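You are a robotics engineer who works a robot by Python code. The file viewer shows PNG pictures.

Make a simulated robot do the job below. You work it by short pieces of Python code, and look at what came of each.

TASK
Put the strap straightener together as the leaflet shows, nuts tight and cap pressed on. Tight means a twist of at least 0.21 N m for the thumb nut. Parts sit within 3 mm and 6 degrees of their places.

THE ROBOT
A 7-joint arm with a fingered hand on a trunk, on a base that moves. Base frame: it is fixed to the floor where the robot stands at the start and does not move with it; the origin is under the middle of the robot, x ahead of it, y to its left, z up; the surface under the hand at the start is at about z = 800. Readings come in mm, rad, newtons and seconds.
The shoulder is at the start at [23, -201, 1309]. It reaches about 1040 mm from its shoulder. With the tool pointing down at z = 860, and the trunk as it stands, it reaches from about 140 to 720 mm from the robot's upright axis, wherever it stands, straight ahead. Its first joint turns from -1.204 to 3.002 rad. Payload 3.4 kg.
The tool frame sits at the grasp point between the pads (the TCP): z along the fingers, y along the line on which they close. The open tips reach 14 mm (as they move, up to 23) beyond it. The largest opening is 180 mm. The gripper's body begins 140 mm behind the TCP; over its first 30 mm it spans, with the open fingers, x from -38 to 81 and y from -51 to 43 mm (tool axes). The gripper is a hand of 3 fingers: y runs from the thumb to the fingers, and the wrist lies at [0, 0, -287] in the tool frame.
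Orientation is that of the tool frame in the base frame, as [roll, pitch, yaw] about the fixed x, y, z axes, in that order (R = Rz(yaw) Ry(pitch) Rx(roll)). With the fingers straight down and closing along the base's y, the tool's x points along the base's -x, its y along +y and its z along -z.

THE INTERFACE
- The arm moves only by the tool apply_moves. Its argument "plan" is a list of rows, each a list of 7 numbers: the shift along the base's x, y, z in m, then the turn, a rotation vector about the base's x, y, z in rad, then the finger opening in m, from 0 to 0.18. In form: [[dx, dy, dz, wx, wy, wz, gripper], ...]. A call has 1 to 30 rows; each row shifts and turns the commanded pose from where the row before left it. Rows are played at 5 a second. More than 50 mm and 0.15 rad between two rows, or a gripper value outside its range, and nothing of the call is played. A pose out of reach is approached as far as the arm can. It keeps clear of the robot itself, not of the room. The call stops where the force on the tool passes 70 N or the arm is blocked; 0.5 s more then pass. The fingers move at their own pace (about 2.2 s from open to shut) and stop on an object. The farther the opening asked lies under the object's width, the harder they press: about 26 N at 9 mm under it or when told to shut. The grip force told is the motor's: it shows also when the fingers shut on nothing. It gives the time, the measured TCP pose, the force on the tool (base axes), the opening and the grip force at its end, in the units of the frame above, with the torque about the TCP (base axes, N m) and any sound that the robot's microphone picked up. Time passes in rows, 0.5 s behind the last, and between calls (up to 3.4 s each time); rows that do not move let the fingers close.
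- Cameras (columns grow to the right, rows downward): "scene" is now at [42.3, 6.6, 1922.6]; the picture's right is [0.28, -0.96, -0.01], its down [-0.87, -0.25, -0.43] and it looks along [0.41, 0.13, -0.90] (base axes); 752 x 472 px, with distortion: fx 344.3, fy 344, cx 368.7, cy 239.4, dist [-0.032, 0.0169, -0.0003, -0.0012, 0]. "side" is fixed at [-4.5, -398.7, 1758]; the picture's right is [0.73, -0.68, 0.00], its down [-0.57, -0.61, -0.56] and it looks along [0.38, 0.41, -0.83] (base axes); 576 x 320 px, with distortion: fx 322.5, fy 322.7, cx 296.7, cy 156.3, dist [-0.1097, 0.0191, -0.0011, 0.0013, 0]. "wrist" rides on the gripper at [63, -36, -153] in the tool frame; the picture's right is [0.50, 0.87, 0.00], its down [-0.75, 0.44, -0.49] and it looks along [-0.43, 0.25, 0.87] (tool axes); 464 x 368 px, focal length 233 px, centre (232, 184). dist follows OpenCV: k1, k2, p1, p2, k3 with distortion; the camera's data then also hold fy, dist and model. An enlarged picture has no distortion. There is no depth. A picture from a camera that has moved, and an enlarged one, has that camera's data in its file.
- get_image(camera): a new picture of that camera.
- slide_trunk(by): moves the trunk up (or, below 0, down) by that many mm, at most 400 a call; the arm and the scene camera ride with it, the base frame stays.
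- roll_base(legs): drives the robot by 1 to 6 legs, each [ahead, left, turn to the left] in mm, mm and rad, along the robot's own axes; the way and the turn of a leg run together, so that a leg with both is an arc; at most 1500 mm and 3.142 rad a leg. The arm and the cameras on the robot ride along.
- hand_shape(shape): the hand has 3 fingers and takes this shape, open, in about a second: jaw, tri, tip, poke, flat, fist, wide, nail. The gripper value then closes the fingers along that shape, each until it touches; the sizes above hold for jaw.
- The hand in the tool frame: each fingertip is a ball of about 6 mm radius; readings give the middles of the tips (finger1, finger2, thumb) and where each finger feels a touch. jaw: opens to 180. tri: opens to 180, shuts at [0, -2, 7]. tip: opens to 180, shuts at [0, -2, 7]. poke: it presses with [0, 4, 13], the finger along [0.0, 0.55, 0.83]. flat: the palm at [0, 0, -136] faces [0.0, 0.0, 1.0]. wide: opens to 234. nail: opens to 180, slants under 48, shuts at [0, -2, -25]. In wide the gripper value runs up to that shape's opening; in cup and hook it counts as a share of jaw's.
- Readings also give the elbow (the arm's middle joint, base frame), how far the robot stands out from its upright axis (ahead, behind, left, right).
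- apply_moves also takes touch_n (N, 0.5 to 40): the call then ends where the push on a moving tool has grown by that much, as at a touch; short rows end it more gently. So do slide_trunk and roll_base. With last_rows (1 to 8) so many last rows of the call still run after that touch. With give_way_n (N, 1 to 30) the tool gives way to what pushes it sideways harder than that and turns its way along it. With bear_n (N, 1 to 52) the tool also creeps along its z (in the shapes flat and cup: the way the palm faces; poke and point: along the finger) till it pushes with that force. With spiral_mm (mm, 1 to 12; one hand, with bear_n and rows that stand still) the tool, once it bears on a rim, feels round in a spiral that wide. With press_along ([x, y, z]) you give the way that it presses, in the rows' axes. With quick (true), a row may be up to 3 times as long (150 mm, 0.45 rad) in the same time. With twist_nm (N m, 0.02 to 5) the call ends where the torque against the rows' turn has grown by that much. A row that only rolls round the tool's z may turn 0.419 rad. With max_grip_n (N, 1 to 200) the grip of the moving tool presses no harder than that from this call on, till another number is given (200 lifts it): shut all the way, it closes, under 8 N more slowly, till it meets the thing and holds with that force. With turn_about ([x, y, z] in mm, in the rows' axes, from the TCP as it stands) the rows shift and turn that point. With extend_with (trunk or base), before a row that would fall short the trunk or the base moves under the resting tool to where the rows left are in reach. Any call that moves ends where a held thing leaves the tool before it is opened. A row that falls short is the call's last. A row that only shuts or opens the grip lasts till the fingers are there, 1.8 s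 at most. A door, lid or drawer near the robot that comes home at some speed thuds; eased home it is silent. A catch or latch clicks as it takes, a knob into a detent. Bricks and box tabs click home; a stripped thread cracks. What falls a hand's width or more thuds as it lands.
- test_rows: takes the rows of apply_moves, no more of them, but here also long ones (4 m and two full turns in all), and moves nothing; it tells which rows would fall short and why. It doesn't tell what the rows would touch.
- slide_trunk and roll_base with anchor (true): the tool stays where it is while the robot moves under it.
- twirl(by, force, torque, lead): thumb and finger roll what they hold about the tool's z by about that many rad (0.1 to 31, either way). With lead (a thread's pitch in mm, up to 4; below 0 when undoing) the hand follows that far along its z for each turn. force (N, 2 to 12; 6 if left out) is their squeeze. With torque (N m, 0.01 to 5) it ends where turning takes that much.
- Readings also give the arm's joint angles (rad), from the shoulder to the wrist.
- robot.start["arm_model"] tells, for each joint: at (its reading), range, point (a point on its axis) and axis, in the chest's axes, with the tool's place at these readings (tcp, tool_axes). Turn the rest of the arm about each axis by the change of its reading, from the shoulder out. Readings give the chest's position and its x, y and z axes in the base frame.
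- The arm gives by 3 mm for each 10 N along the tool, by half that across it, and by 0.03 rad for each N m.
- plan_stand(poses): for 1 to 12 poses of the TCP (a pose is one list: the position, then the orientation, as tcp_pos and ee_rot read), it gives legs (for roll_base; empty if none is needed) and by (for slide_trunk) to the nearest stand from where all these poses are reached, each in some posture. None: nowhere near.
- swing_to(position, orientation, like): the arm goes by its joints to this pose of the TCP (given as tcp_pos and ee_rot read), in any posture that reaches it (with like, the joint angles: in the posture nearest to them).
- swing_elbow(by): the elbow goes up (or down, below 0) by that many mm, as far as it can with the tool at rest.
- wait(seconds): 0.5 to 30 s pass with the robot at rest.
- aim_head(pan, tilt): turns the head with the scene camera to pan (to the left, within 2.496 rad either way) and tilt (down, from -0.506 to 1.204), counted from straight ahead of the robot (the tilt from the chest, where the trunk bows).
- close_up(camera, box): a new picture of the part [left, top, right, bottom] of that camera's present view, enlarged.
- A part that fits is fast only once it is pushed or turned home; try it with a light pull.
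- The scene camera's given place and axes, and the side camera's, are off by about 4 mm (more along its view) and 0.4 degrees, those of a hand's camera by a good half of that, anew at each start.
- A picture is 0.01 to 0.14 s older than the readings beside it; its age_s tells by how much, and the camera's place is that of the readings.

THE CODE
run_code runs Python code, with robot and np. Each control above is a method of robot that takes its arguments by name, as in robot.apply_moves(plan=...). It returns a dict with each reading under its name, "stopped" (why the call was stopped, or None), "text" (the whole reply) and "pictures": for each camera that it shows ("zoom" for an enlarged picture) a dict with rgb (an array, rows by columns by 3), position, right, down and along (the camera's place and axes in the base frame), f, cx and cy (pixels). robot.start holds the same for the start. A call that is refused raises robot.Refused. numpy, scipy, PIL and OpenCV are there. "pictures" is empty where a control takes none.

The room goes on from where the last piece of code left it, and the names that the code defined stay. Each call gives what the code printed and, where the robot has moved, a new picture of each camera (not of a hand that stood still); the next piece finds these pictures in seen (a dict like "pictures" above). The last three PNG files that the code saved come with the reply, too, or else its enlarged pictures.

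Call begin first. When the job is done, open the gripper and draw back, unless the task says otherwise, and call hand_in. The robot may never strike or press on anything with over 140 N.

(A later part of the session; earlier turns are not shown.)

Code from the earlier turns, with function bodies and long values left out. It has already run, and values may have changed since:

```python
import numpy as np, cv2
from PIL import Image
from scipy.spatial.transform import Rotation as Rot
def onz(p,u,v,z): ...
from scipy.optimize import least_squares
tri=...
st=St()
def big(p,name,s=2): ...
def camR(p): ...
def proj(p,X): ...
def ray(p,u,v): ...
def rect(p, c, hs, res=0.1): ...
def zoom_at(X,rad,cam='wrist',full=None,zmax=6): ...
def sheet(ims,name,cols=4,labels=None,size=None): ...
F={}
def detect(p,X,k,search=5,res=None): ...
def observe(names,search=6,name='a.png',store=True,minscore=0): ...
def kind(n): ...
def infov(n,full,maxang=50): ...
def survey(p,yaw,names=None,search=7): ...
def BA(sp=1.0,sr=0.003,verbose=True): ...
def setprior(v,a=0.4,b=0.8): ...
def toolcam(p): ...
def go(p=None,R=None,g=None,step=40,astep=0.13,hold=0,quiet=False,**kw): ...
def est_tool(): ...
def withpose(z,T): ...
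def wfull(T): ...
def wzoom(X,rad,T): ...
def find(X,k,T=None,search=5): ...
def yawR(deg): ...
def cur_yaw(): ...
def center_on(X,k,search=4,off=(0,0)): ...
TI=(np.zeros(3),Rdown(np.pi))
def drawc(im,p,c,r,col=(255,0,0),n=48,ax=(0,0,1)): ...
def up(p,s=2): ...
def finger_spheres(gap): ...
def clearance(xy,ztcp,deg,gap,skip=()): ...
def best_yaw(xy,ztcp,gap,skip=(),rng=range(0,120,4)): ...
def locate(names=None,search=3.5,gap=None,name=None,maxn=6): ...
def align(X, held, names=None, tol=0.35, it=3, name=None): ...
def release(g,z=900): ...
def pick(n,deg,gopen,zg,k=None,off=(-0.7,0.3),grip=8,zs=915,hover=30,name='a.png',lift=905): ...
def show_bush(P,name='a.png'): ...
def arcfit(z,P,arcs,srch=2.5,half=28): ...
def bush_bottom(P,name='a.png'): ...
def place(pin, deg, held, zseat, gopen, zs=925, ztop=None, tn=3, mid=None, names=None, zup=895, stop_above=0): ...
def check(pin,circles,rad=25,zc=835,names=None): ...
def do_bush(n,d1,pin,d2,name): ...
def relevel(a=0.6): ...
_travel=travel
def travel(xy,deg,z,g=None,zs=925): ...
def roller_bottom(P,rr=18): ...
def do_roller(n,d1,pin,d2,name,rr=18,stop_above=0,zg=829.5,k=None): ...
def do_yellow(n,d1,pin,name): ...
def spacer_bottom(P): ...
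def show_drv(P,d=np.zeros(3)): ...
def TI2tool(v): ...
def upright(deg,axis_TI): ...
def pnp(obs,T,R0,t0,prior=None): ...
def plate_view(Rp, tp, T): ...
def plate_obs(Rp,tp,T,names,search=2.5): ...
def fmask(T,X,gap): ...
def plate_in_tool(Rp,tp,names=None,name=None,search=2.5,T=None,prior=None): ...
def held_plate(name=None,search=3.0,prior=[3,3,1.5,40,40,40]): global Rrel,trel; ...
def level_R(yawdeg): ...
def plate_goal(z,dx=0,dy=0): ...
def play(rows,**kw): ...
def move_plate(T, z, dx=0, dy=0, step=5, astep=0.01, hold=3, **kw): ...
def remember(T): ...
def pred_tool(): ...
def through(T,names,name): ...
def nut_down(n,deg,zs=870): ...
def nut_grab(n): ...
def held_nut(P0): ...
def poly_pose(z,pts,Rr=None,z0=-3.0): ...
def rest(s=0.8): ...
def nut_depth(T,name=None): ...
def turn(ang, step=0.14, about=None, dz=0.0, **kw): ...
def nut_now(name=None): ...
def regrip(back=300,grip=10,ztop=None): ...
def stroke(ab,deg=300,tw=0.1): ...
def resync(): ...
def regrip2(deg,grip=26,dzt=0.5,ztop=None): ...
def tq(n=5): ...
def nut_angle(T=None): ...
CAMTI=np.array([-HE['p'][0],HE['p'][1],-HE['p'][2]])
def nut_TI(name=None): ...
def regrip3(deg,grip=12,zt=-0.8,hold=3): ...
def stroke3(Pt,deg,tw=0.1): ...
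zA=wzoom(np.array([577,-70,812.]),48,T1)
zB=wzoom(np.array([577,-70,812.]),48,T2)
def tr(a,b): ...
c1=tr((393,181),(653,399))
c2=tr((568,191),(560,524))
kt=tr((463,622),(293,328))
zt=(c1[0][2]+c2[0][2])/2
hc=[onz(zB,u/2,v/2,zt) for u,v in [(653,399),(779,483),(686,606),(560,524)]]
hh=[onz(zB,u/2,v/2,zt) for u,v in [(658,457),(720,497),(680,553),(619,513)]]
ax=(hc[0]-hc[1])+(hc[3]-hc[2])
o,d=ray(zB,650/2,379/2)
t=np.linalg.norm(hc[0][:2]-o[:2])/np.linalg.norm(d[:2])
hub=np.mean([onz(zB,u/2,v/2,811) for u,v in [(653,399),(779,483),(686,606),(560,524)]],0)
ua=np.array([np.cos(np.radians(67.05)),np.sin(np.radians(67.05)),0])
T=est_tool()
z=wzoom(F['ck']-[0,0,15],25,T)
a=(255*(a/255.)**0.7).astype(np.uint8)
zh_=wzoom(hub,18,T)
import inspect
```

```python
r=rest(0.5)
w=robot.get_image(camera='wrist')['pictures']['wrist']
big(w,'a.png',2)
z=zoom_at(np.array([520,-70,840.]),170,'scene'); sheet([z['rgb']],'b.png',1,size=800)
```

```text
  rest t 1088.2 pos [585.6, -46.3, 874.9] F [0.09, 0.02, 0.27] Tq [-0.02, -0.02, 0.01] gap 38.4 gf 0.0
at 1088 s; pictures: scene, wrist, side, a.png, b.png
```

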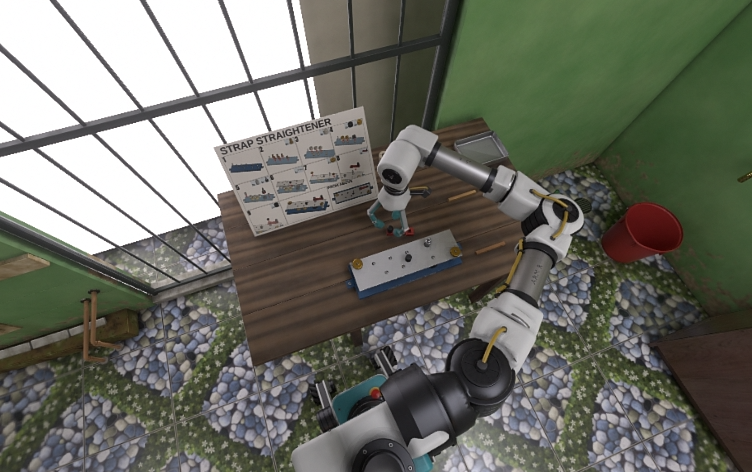

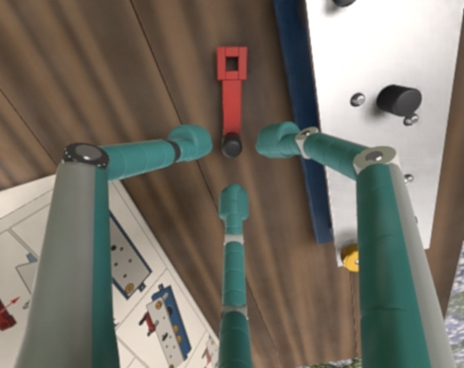

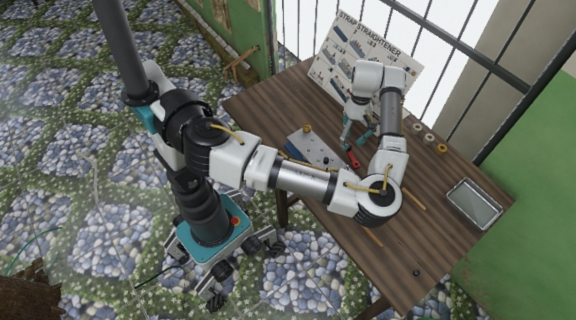

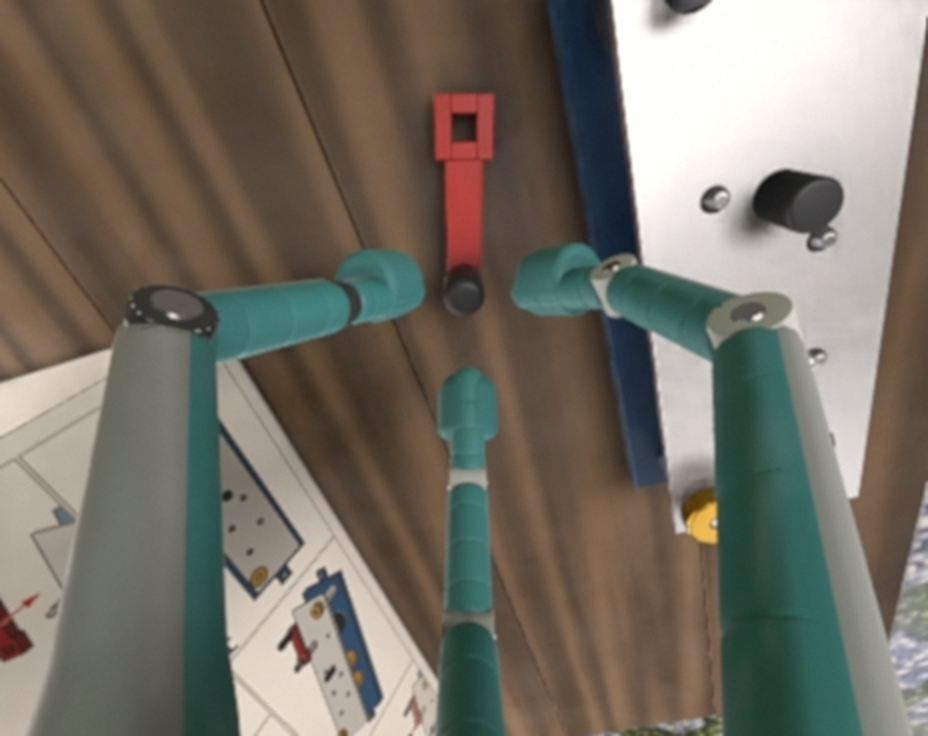

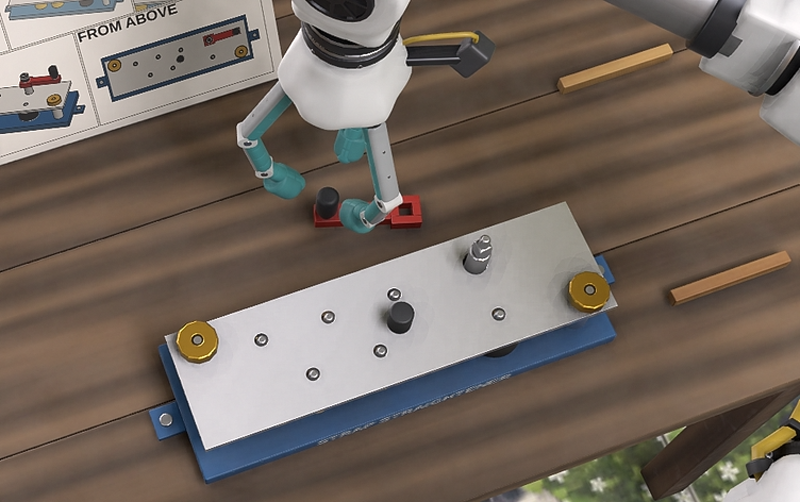

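```python
z1=robot.close_up(camera='scene',box=[280,170,380,232])['pictures']['zoom']; big(z1,'a.png',1.5)
z2=robot.close_up(camera='scene',box=[240,185,340,247])['pictures']['zoom']; big(z2,'b.png',1.5)
z3=robot.close_up(camera='scene',box=[290,135,390,197])['pictures']['zoom']; big(z3,'c.png',1.5)
```

```text
at 1088 s; pictures: a.png, b.png, c.png
```

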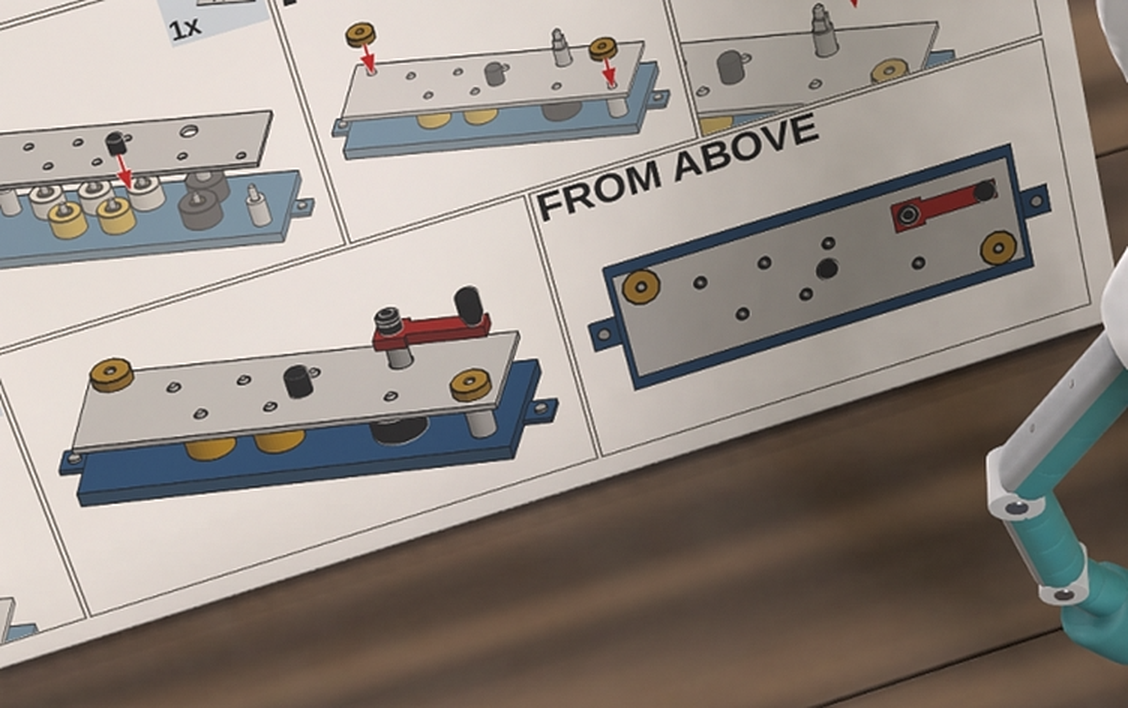

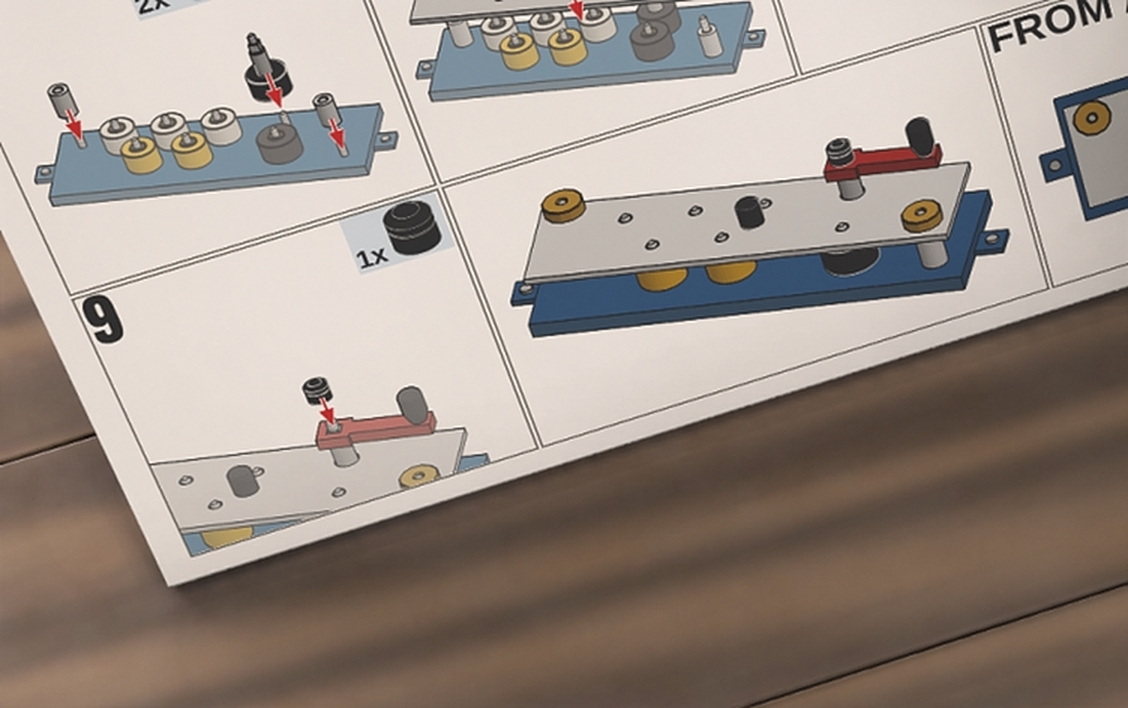

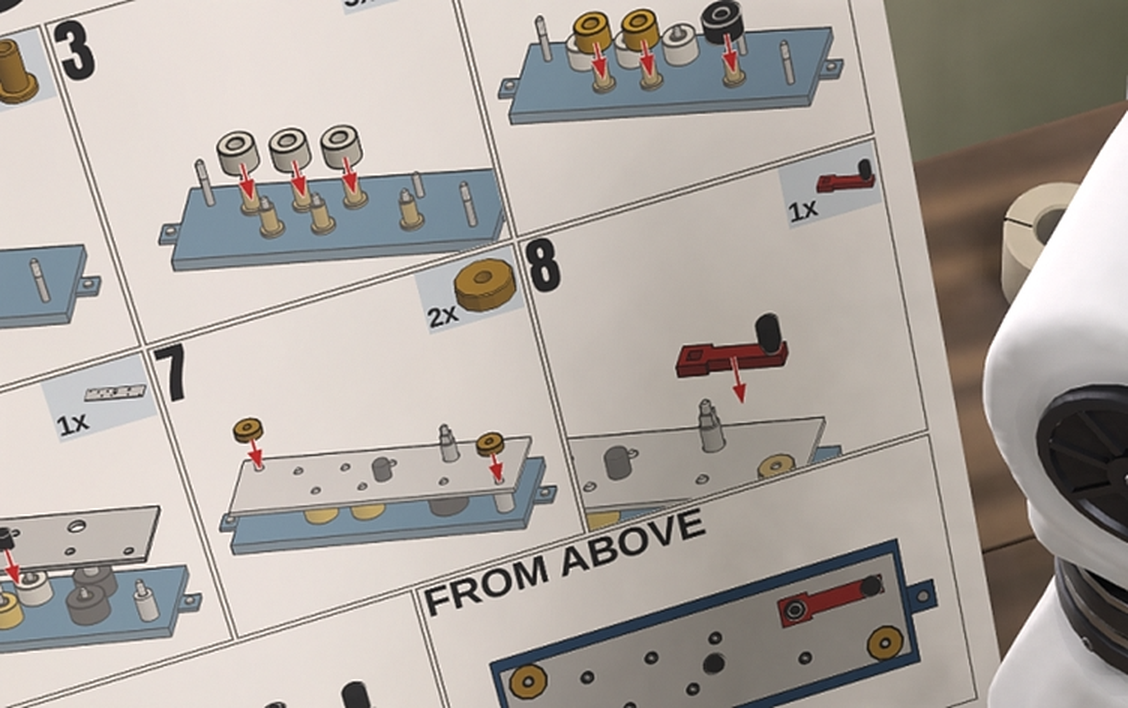

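```python
r=go([F['ck'][0]+0.9,F['ck'][1]-0.4,856],step=8,touch_n=3,hold=1,quiet=True)
r=go([st.p[0],st.p[1],836],step=5,touch_n=3,hold=1)
T=est_tool()
z=wzoom(np.array([st.p[0],st.p[1],832.]),32,T)
im=up(z,2)
for zz,col in((843,(255,255,0)),(835,(255,0,0)),(828,(0,255,0)),(812,(0,255,255))):
    drawc(im,z,[T[0][0],T[0][1],zz],9 if zz<843 else 3,col)
Image.fromarray(im).save('a.png')
zh=wzoom(hub,18,T); imh=rect(zh,hub,16,0.05); cv2.drawMarker(imh,(320,320),(0,255,0)); sheet([imh],'b.png')
print(T[0], st.r['text'])
```

```text
t 1090.7 cmd [587.19 -47.33 836.  ] meas-cmd [-2.49  0.03  0.5 ] dR(mrad) [ 0.47  5.36 -1.19] F [0.0, -0.3, -1.4] gap 38.4 gf 0.0 
[586.19 -47.32 836.2 ] time: 1090.7
tcp_pos: [584.7, -47.3, 836.5]
ee_rot: [3.138, -0.004, -2.497]
force: [0.0, -0.3, -1.4]
ft_torque: [-0.03, 0.0, 0.02]
finger_gap: 38.4
gripper_force: 0.0
shape: tip
fingertips: [[22.4, 13.2, 7.0], [-21.9, 13.2, 7.2], [-0.2, -25.1, 6.8]]
joint angles: [1.319, 1.121, -1.258, 1.805, -1.716, 1.613, 1.588]
elbow: [323.8, -289.0, 1121.6]
joints allow a turn about the tool's z of: [1.396, -4.538]
trunk travel left (down, up): [-283.0, 259.0]
robot x, y, heading: [86.9, 244.8, 0.004]
stands out: [585.0, 270.0, 251.0, 618.0]
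chest position: [119.6, 240.6, 1175.7]
chest axes: [[0.9958, 0.0038, -0.0919], [-0.0033, 1.0, 0.0052], [0.0919, -0.0049, 0.9958]]
head pan, tilt: [-0.45, 1.148]
at 1091 s; pictures: scene, wrist, side, a.png, b.png
```

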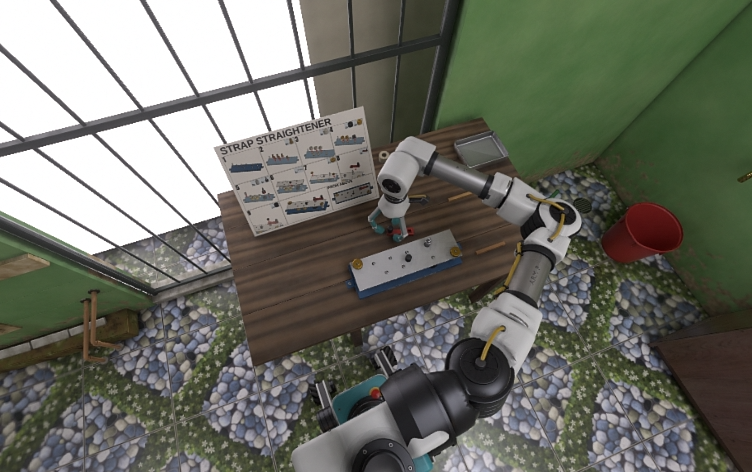

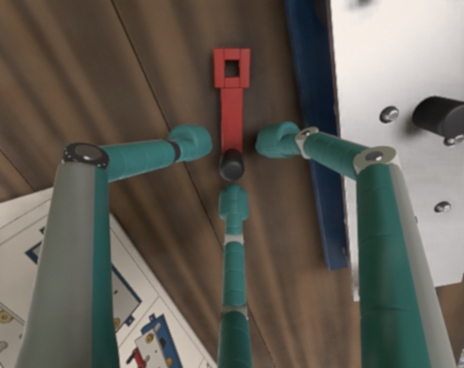

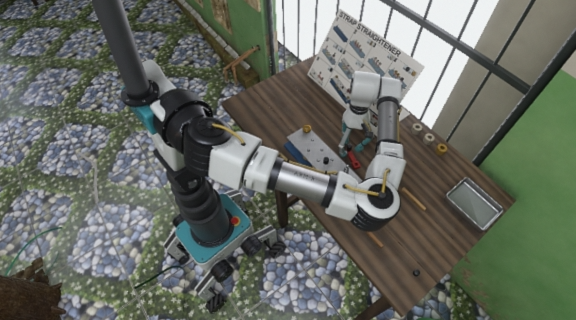

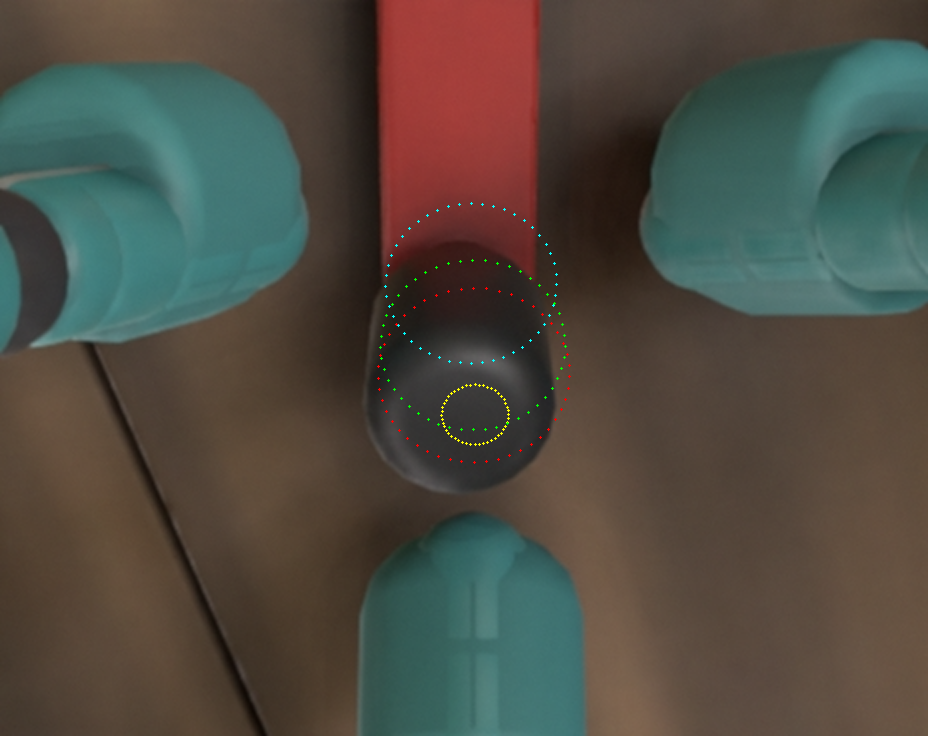

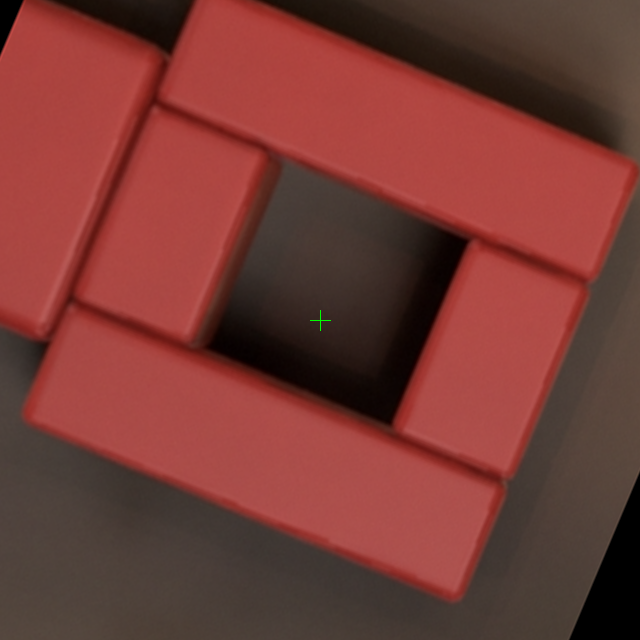

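```python
r=go(st.p+[1.6,0.6,-1.0],hold=1,quiet=True)
zh0=wzoom(TI2tool(est_tool()[1].T@(hub-est_tool()[0])),18,TI)
r=go(g=0.0,hold=3,max_grip_n=6)
print(r.get('touch'), r['fingertips'])
r=go(hold=3,max_grip_n=26)
print(r.get('touch'), r['fingertips'])
hTI=TI2tool(est_tool()[1].T@(hub-est_tool()[0])); print(hTI)
zh1=wzoom(hTI,18,TI)
zk=wzoom(np.array([0,0,-4.]),32,TI)
sheet([rect(zh0,hTI,17,0.07),rect(zh1,hTI,17,0.07)],'a.png',2); big(zk,'b.png',1.6)
```

```text
t 1093.6 cmd [588.79 -46.73 835.  ] meas-cmd [-3.09  1.23  0.8 ] dR(mrad) [ 0.07  2.56 -1.18] F [0.08, 0.03, 0.02] gap 16.0 gf 5.4 
[[8.4, 3.8, 6.6], [-7.4, 4.3, 6.5], [-0.3, -8.3, 6.8]] [[11.5, 5.9, 7.1], [-11.8, 7.3, 7.2], [-0.1, -12.5, 6.1]]
 t 1094.5 cmd [588.79 -46.73 835.  ] meas-cmd [-3.09  1.23  0.8 ] dR(mrad) [ 0.07  2.56 -1.18] F [-0.28, 0.11, 0.23] gap 16.6 gf 26.0 
[[8.9, 4.0, 7.3], [-8.4, 6.0, 5.4], [-0.4, -7.1, 5.2]] [[11.5, 5.9, 7.1], [-10.0, 7.3, 5.9], [-0.6, -9.5, 6.1]]
[-55.02 -30.92 -24.37]
at 1095 s; pictures: scene, wrist, side, a.png, b.png
```

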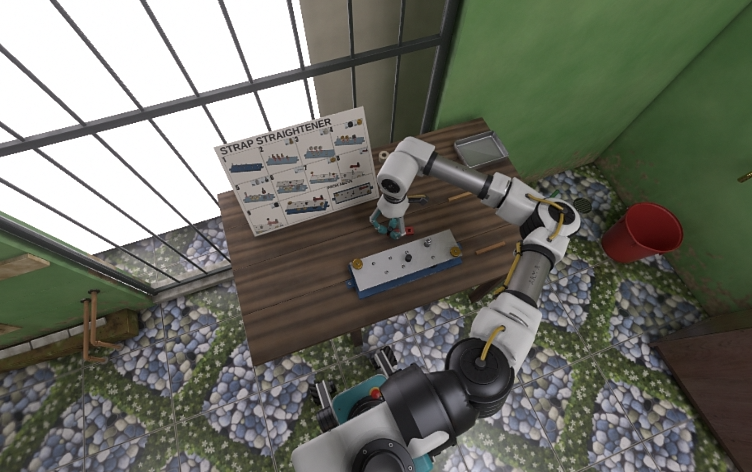

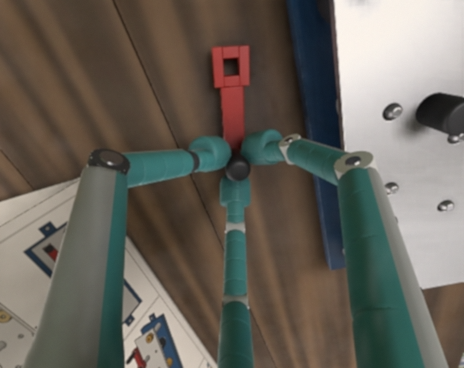

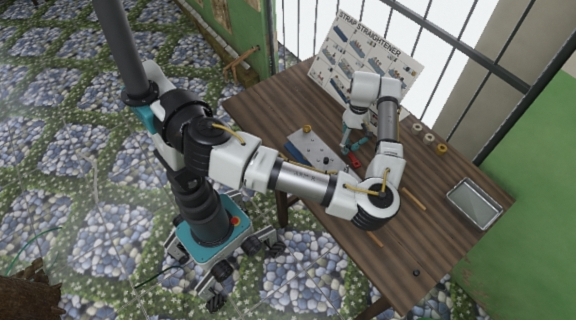

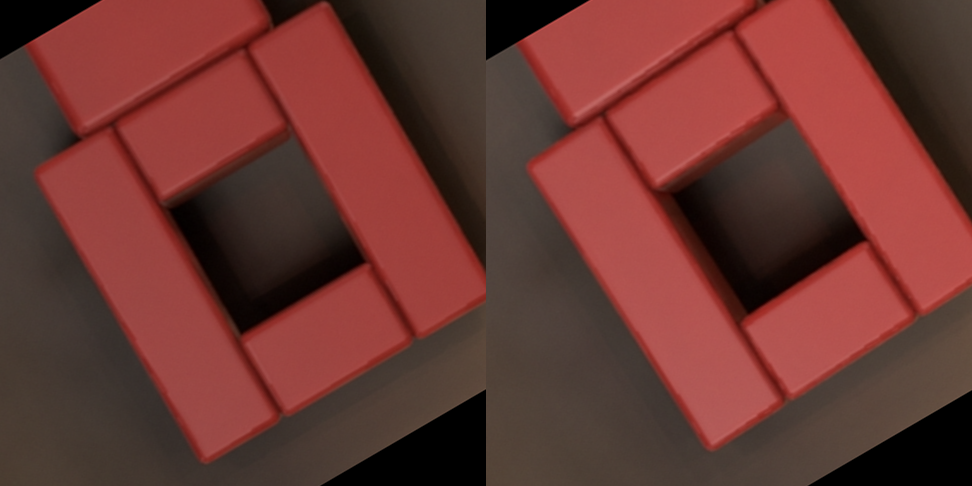

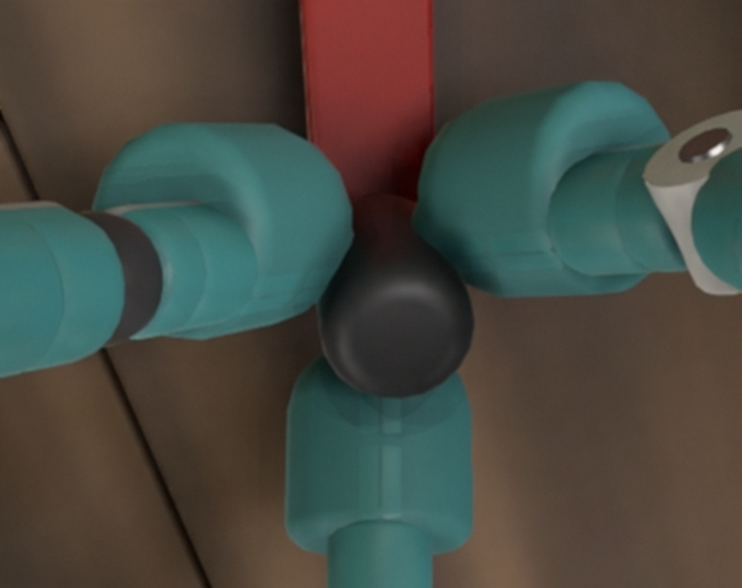

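```python
zA0=zh0
go(st.p+[0,0,12],step=6,quiet=True); r=go([st.p[0],st.p[1],890],step=15,hold=4)
print(r.get('touch'), r['fingertips'])
zh2=wzoom(hTI+[2,0,0],17,TI)
zk2=wzoom(np.array([-22,-13,-15.]),50,TI)
big(zh2,'a.png',2); big(zk2,'b.png',2)
zs=zoom_at(st.p+[-12,-28,-22],60,'scene'); zd=zoom_at(st.p+[-12,-28,-22],60,'side'); sheet([zs['rgb'],zd['rgb']],'c.png',2,size=700)
```

```text
t 1096.8 cmd [588.79 -46.73 890.  ] meas-cmd [-1.49  1.33 -0.4 ] dR(mrad) [ 0.07  2.56 -1.18] F [-0.26, -0.18, 0.1] gap 16.7 gf 25.6 
[[7.6, 6.3, 5.6], [-8.2, 5.4, 5.6], [0.6, -6.3, 4.7]] [[10.6, 5.9, 6.7], [-11.6, 6.8, 6.5], [0.1, -9.7, 4.7]]
at 1097 s; pictures: scene, wrist, side, a.png, b.png, c.png
```

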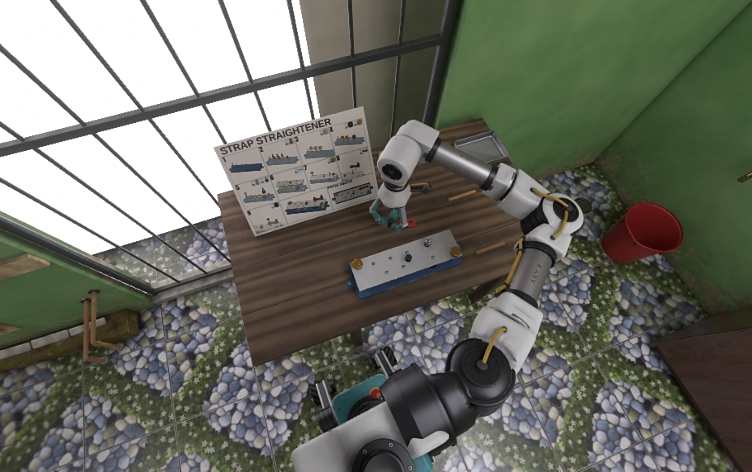

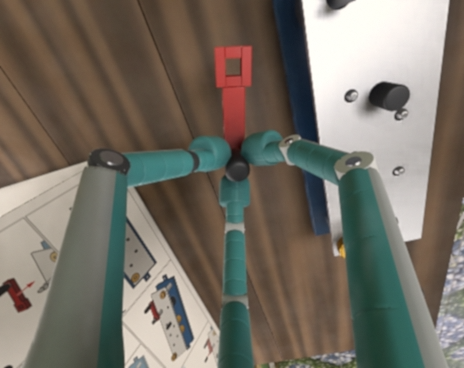

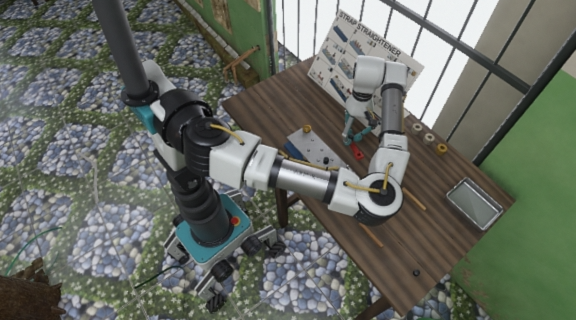

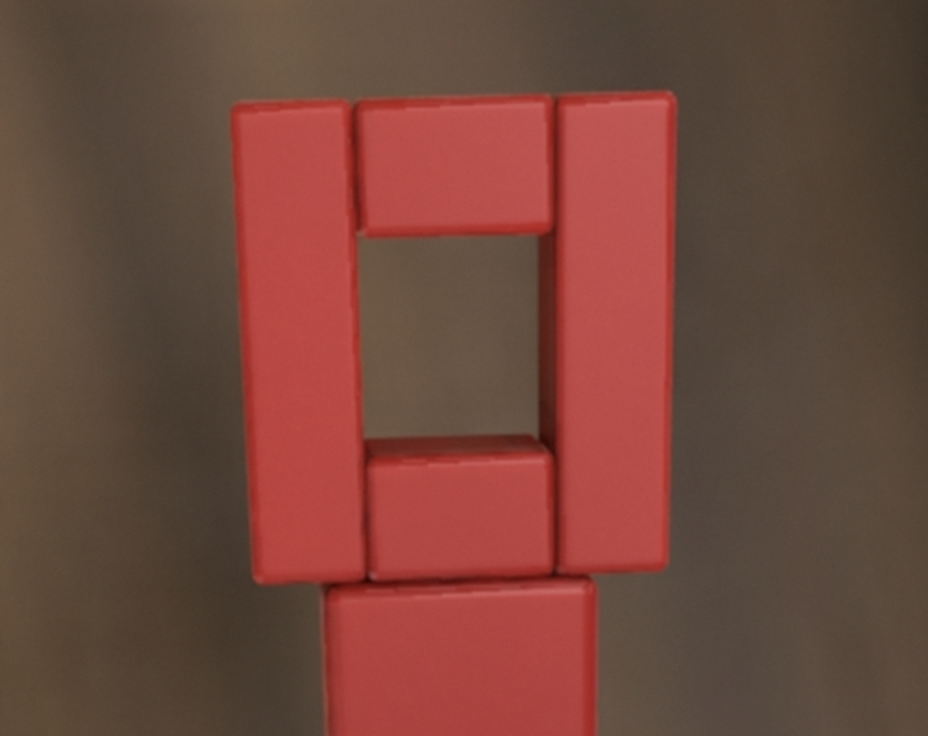

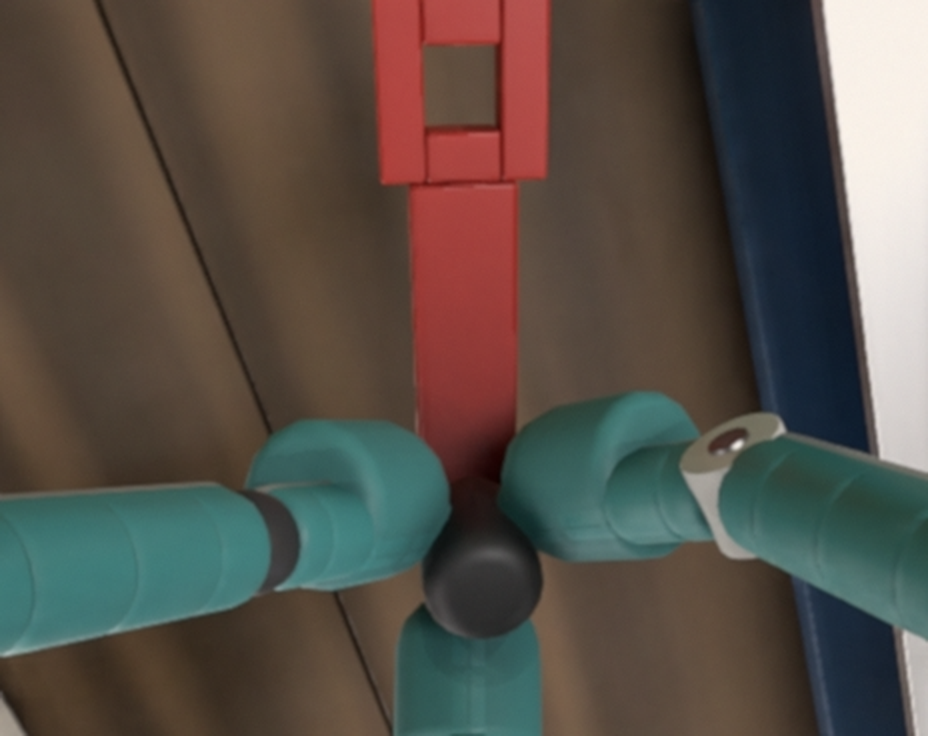

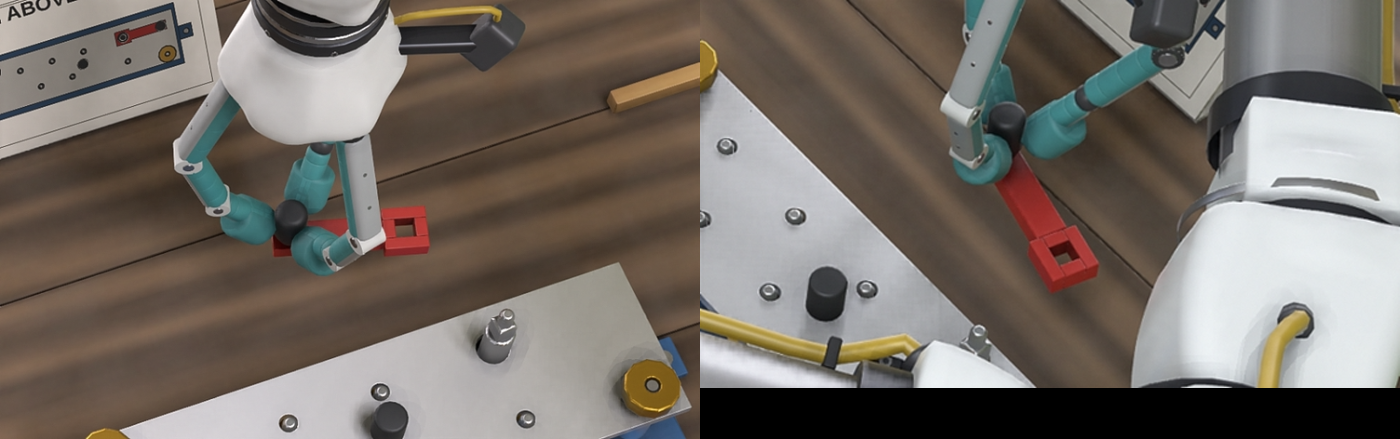

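```python
def edgepts(p,A,B,n=12,half=0.9,mode='red'):
    # find the red/non-red edge near the 3D segment A-B (A,B in the picture's frame); returns pixel points
    im=p['rgb'].astype(np.float32); red=(im[...,0]-im[...,1])/(im[...,0]+im[...,1]+20)
    a,b=proj(p,np.array([A,B])); t=(b-a)/np.linalg.norm(b-a); nrm=np.array([-t[1],t[0]])
    sc=np.linalg.norm(b-a)/np.linalg.norm(np.array(B)-A); s=np.linspace(-half*sc,half*sc,81); out=[]
    for f in np.linspace(0.12,0.88,n):
        q=a+f*(b-a)+s[:,None]*nrm-0.5
        v=cv2.remap(red,q[None,:,0].astype(np.float32),q[None,:,1].astype(np.float32),cv2.INTER_LINEAR)[0]
        g=np.abs(np.gradient(np.convolve(v,np.ones(5)/5,'same')))[4:-4]; i=np.argmax(g)+4
        if abs(v[:6].mean()-v[-6:].mean())>0.12: out.append(q[i]+0.5)
    return np.array(out)
def crank_R(x): return Rot.from_euler('z',x[3],degrees=True).as_matrix()@Rot.from_euler('xy',[x[4],x[5]],degrees=True).as_matrix()
def cp(x,P): return x[:3]+np.array(P,float)@crank_R(x).T
def draw_crank(p,x,s=2,H=11.65,h=5.3):
    im=up(p,s)
    for P,col in (([[H,H,0],[H,-H,0],[-H,-H,0],[-H,H,0]],(0,255,0)),([[h,h,0],[h,-h,0],[-h,-h,0],[-h,h,0]],(255,255,0)),([[h,h,-10],[h,-h,-10],[-h,-h,-10],[-h,h,-10]],(0,255,255))):
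        cv2.polylines(im,[(proj(p,cp(x,P))*s).astype(np.int32)],True,col,1)
    return im
# manual points in zh2 (2x)
pts=np.array([[231,101],[676,90],[669,571],[253,584]])/2
def res(x):
    H=11.65
    M=[[-H,-H,-0.3],[-H,H,-0.3],[H,H,-0.3],[H,-H,-0.3]]
    e=(proj(zh2,cp(x,M))-pts).ravel()
    return e
x0=np.r_[hTI,30,0,0]
print(proj(zh2,cp(x0,[[-11,-11,0],[-11,11,0],[11,11,0]]))*2)
s=least_squares(lambda x:np.r_[res(x),x[4:]/30],x0); print(s.x,res(s.x))
print(CAMTI, zk2['cx'],zk2['cy'],zk2['f'], zh2['f'])
Image.fromarray(draw_crank(zh2,s.x)).save('a.png')
big(zh0,'b.png',2)
```

```text
[[281.76 105.34]
 [687.68 107.19]
 [669.7  546.32]]
[-54.1  -32.   -17.45  31.51  -3.03  -1.81] [-0.4  -0.22 -0.06  0.18 -0.01  0.25  0.5  -0.19]
[-60.61 -37.14 151.44] 227.7 324.7 559.9 1399.3
at 1097 s; pictures: a.png, b.png
```

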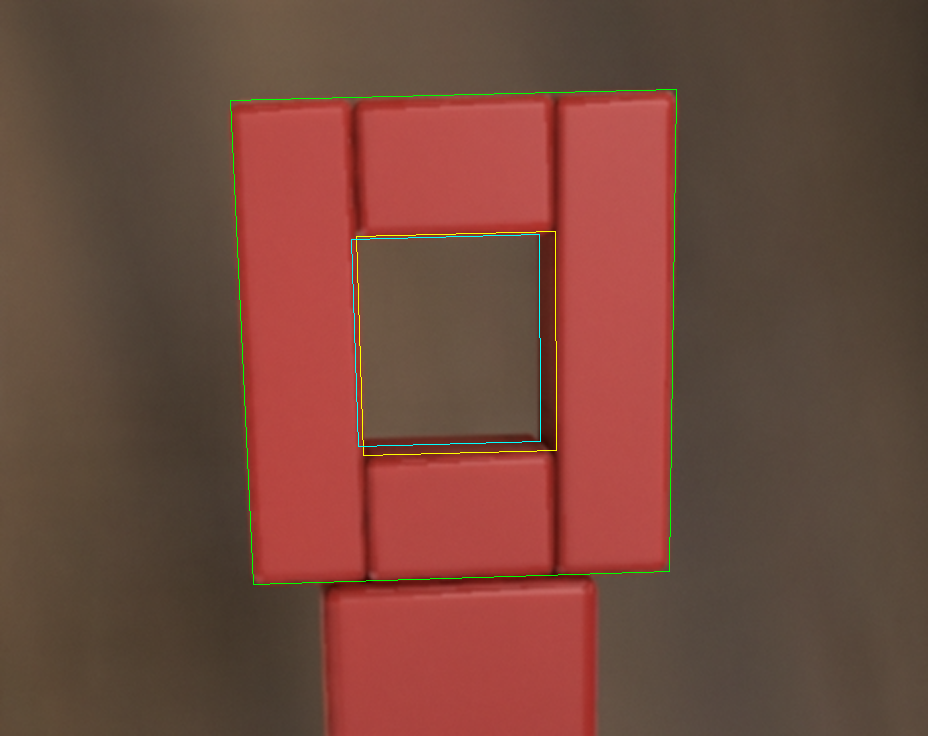

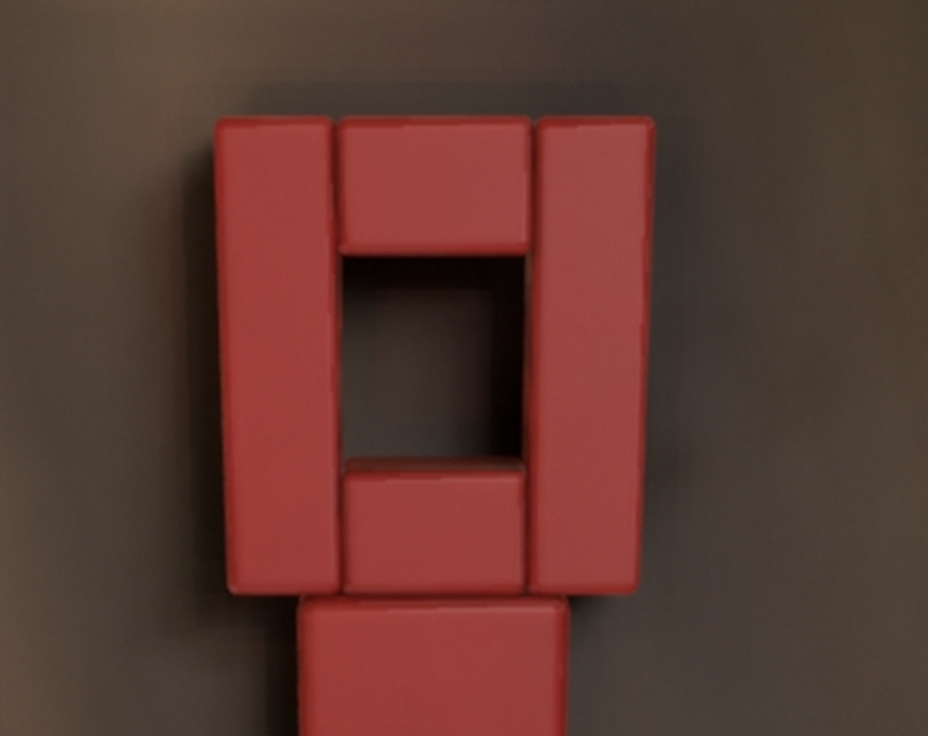

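```python
def linedist(p,A,B,q):
    a,b=proj(p,np.array([A,B])); t=(b-a)/np.linalg.norm(b-a); return (np.atleast_2d(q)-a)@np.array([-t[1],t[0]])
def crank_edges(p,x,H,h,t,half=0.9):
    # silhouette points: outer 3 sides + hole 4 sides
    S={}
    for k,(A,B) in {'oF':([-H,-H],[-H,H]),'oL':([-H,-H],[H,-H]),'oR':([-H,H],[H,H]),'hF':([-h,-h],[-h,h]),'hN':([h,-h],[h,h]),'hL':([-h,-h],[h,-h]),'hR':([-h,h],[h,h])}.items():
        S[k]=edgepts(p,cp(x,A+[-t/2 if k[0]=='h' else 0]),cp(x,B+[-t/2 if k[0]=='h' else 0]),half=half)
    return S
def edge_res(p,x,H,h,t,S):
    out=[]; c=proj(p,cp(x,[0,0,-t/2]))[0]
    for k,(A,B) in {'oF':([-H,-H],[-H,H]),'oL':([-H,-H],[H,-H]),'oR':([-H,H],[H,H]),'hF':([-h,-h],[-h,h]),'hN':([h,-h],[h,h]),'hL':([-h,-h],[h,-h]),'hR':([-h,h],[h,h])}.items():
        if len(S[k])==0: continue
        ds=[]
        for w in(-0.5,-t+0.5):
            sg=np.sign(linedist(p,cp(x,A+[w]),cp(x,B+[w]),c))[0]
            ds.append(sg*linedist(p,cp(x,A+[w]),cp(x,B+[w]),S[k]))   # positive: point is inward of the line
        out.append(np.minimum(*ds) if k[0]=='h' else np.maximum(*ds))
    return np.concatenate(out)
xt=np.r_[hTI+[1.2,-1.6,0],30,0,0]
ptt=np.array([[215,116],[656,116],[639,594],[228,595]])/2
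def r0(y):
    x=np.r_[y[0],y[1],hTI[2],y[2],0,0];H=y[3]
    return (proj(zh0,cp(x,[[-H,-H,-0.3],[-H,H,-0.3],[H,H,-0.3],[H,-H,-0.3]]))-ptt).ravel()
y=least_squares(r0,[xt[0],xt[1],30,12]).x; print(y,r0(y))
xt=np.r_[y[0],y[1],hTI[2],y[2],0,0]
S0=crank_edges(zh0,xt,y[3],5.4,10); print({k:len(v) for k,v in S0.items()})
s=least_squares(lambda y:edge_res(zh0,np.r_[y[0],y[1],hTI[2],y[2],0,0],y[3],y[4],10,S0),np.r_[y,5.4],loss='soft_l1',f_scale=0.4); print(s.x,np.abs(s.fun).mean())
CH,Ch=s.x[3],s.x[4]; xt=np.r_[s.x[0],s.x[1],hTI[2],s.x[2],0,0]
s=least_squares(lambda x:edge_res(zh0,x,CH,Ch,10,S0),xt,loss='soft_l1',f_scale=0.4); print('table free',s.x,np.abs(s.fun).mean())
def fit_crank(p,x):
    for hf in (1.2,0.7):
        S=crank_edges(p,x,CH,Ch,10,hf); x0=x.copy()
        s=least_squares(lambda x:np.r_[edge_res(p,x,CH,Ch,10,S),(x[4:]-x0[4:])/5],x,loss='soft_l1',f_scale=0.4); x=s.x
    print('crank',x,np.abs(s.fun).mean(),{k:len(v) for k,v in S.items()})
    return x
xc=fit_crank(zh2,np.array([-53.9,-31.9,-22.5,31.5,-3,0]))
sheet([draw_crank(zh0,xt,2,CH,Ch),draw_crank(zh2,xc,2,CH,Ch)],'a.png',2,size=800)
```

```text
[-54.31 -32.41  30.2   11.99] [-0.6   0.1   0.23  0.23  0.13  0.12  0.27 -0.47]
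{'oF': 12, 'oL': 12, 'oR': 12, 'hF': 12, 'hN': 12, 'hL': 12, 'hR': 12}
[-54.1  -32.45  30.19  12.13   5.28] 0.8464981129809982
table free [-54.12 -32.4  -24.11  30.22  -0.66   0.22] 0.7794497483187893
crank [-53.81 -31.85 -24.11  31.52  -2.29  -0.5 ] 0.7561598295784262 {'oF': 12, 'oL': 12, 'oR': 12, 'hF': 12, 'hN': 12, 'hL': 12, 'hR': 12}
at 1097 s; pictures: a.png
```

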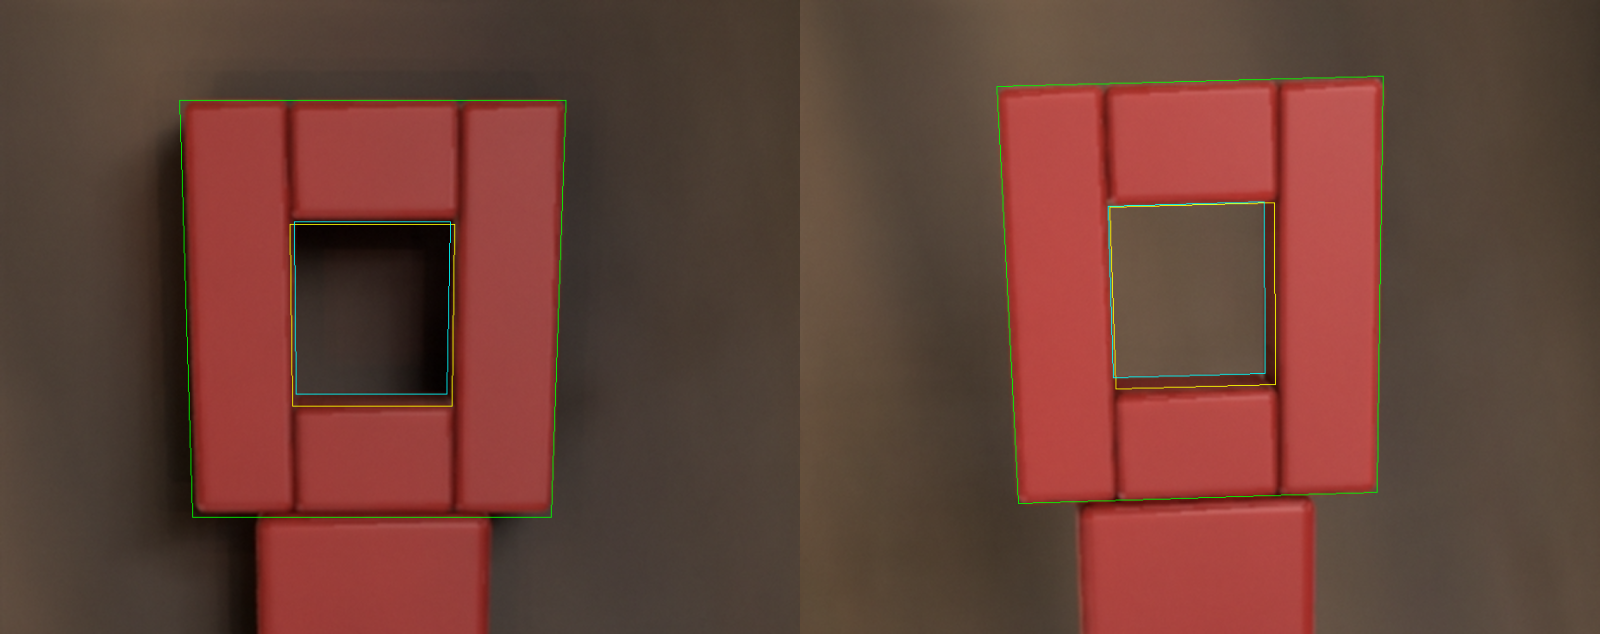

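```python
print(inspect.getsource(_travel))
xc[4]=-2.6
def hand_for(xc,dirdeg,hubtop):
    Rc=TI[1].T@crank_R(xc)          # crank axes in the tool frame
    R=Rot.from_euler('z',dirdeg,degrees=True).as_matrix()@Rc.T
    return np.array(hubtop)-R@TI2tool(xc[:3]),R
pt,Rt=hand_for(xc,-93.1,[F['Dtip'][0],F['Dtip'][1],930])
print(pt,Rot.from_matrix(Rt@yawR(235.4).T).as_rotvec()*57.3)
r=travel(pt[:2],235.4,960,zs=960)
r=go(pt,Rt,hold=2)
print(r['joint angles'],r['elbow'])
zh3=wzoom(xc[:3],17,TI); xc3=fit_crank(zh3,xc)
Image.fromarray(draw_crank(zh3,xc3,2,CH,Ch)).save('a.png')
```

```text
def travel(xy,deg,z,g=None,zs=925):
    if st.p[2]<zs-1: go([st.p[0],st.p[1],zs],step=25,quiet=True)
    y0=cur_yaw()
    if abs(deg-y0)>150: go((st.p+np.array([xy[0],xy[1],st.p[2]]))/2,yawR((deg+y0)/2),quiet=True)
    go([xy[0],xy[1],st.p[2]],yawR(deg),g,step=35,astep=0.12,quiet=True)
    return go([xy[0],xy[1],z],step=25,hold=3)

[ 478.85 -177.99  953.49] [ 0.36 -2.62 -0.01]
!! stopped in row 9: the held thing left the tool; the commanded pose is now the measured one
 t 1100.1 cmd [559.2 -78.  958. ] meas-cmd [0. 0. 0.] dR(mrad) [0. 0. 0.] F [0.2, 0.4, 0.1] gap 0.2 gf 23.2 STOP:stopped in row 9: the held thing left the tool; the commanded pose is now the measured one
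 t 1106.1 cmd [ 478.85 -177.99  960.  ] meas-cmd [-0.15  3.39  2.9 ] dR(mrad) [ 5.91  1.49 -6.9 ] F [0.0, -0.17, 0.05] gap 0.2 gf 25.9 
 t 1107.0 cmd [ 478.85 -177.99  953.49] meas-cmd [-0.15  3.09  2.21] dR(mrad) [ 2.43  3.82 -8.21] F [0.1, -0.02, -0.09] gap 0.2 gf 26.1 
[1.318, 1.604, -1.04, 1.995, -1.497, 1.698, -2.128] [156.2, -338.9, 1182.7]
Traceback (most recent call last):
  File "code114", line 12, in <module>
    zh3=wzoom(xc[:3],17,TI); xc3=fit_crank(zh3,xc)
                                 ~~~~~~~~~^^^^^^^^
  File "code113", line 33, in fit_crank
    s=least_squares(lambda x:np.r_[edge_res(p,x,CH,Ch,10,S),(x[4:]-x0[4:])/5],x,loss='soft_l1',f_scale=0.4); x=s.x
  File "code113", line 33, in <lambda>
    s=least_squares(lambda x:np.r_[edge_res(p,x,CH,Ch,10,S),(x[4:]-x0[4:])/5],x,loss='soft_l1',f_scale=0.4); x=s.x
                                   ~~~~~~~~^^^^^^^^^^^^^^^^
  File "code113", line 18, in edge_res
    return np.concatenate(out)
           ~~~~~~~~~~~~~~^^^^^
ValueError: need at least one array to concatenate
at 1107 s; pictures: scene, wrist, side, 1739_zoom.png
```

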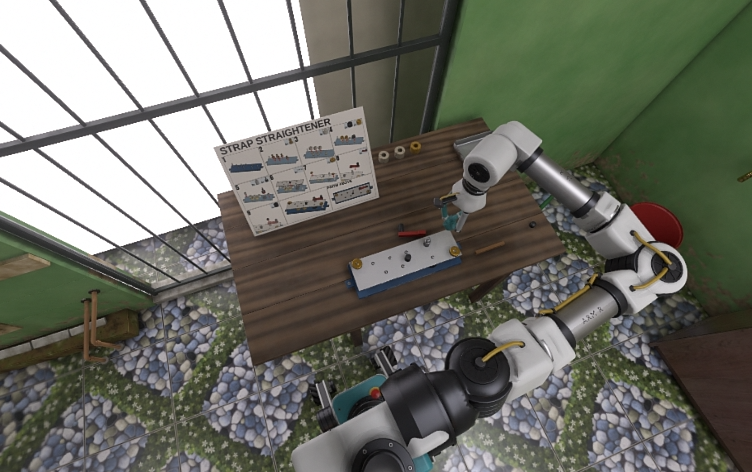

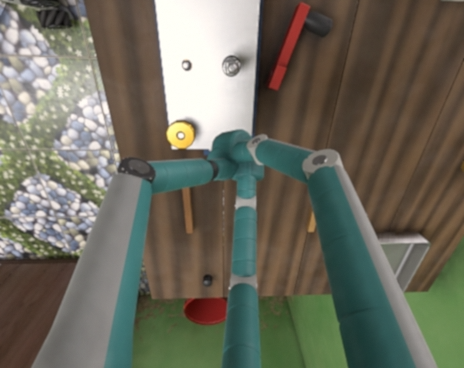

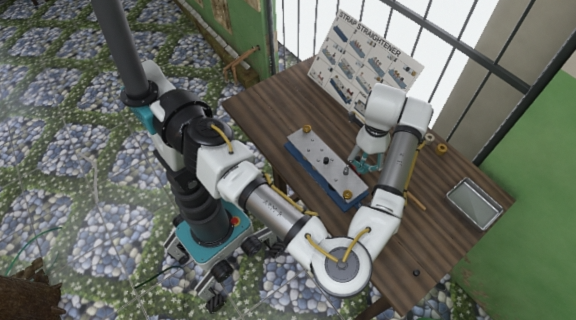

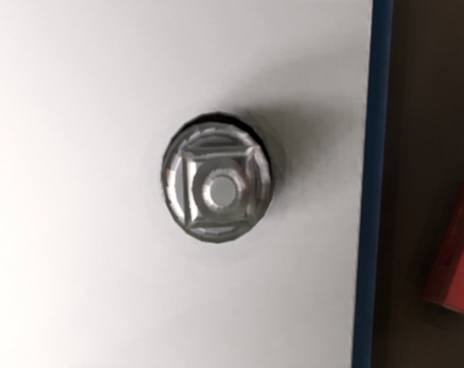

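```python
r=go(g=0.05,hold=2)
zs=zoom_at(np.array([555,-70,810.]),60,'scene'); big(zs,'a.png',1.3)
T=est_tool()
zw=wzoom(np.array([555,-70,810.]),60,T); big(zw,'b.png',2)
zs2=zoom_at(np.array([480,-40,840.]),180,'scene'); big(zs2,'c.png',1.3)
```

```text
t 1110.6 cmd [ 478.85 -177.99  953.49] meas-cmd [-0.65  3.09  2.41] dR(mrad) [ 3.    4.64 -8.18] F [-0.08, 0.01, -0.12] gap 48.5 gf 0.0
at 1111 s; pictures: scene, wrist, side, a.png, b.png, c.png
```

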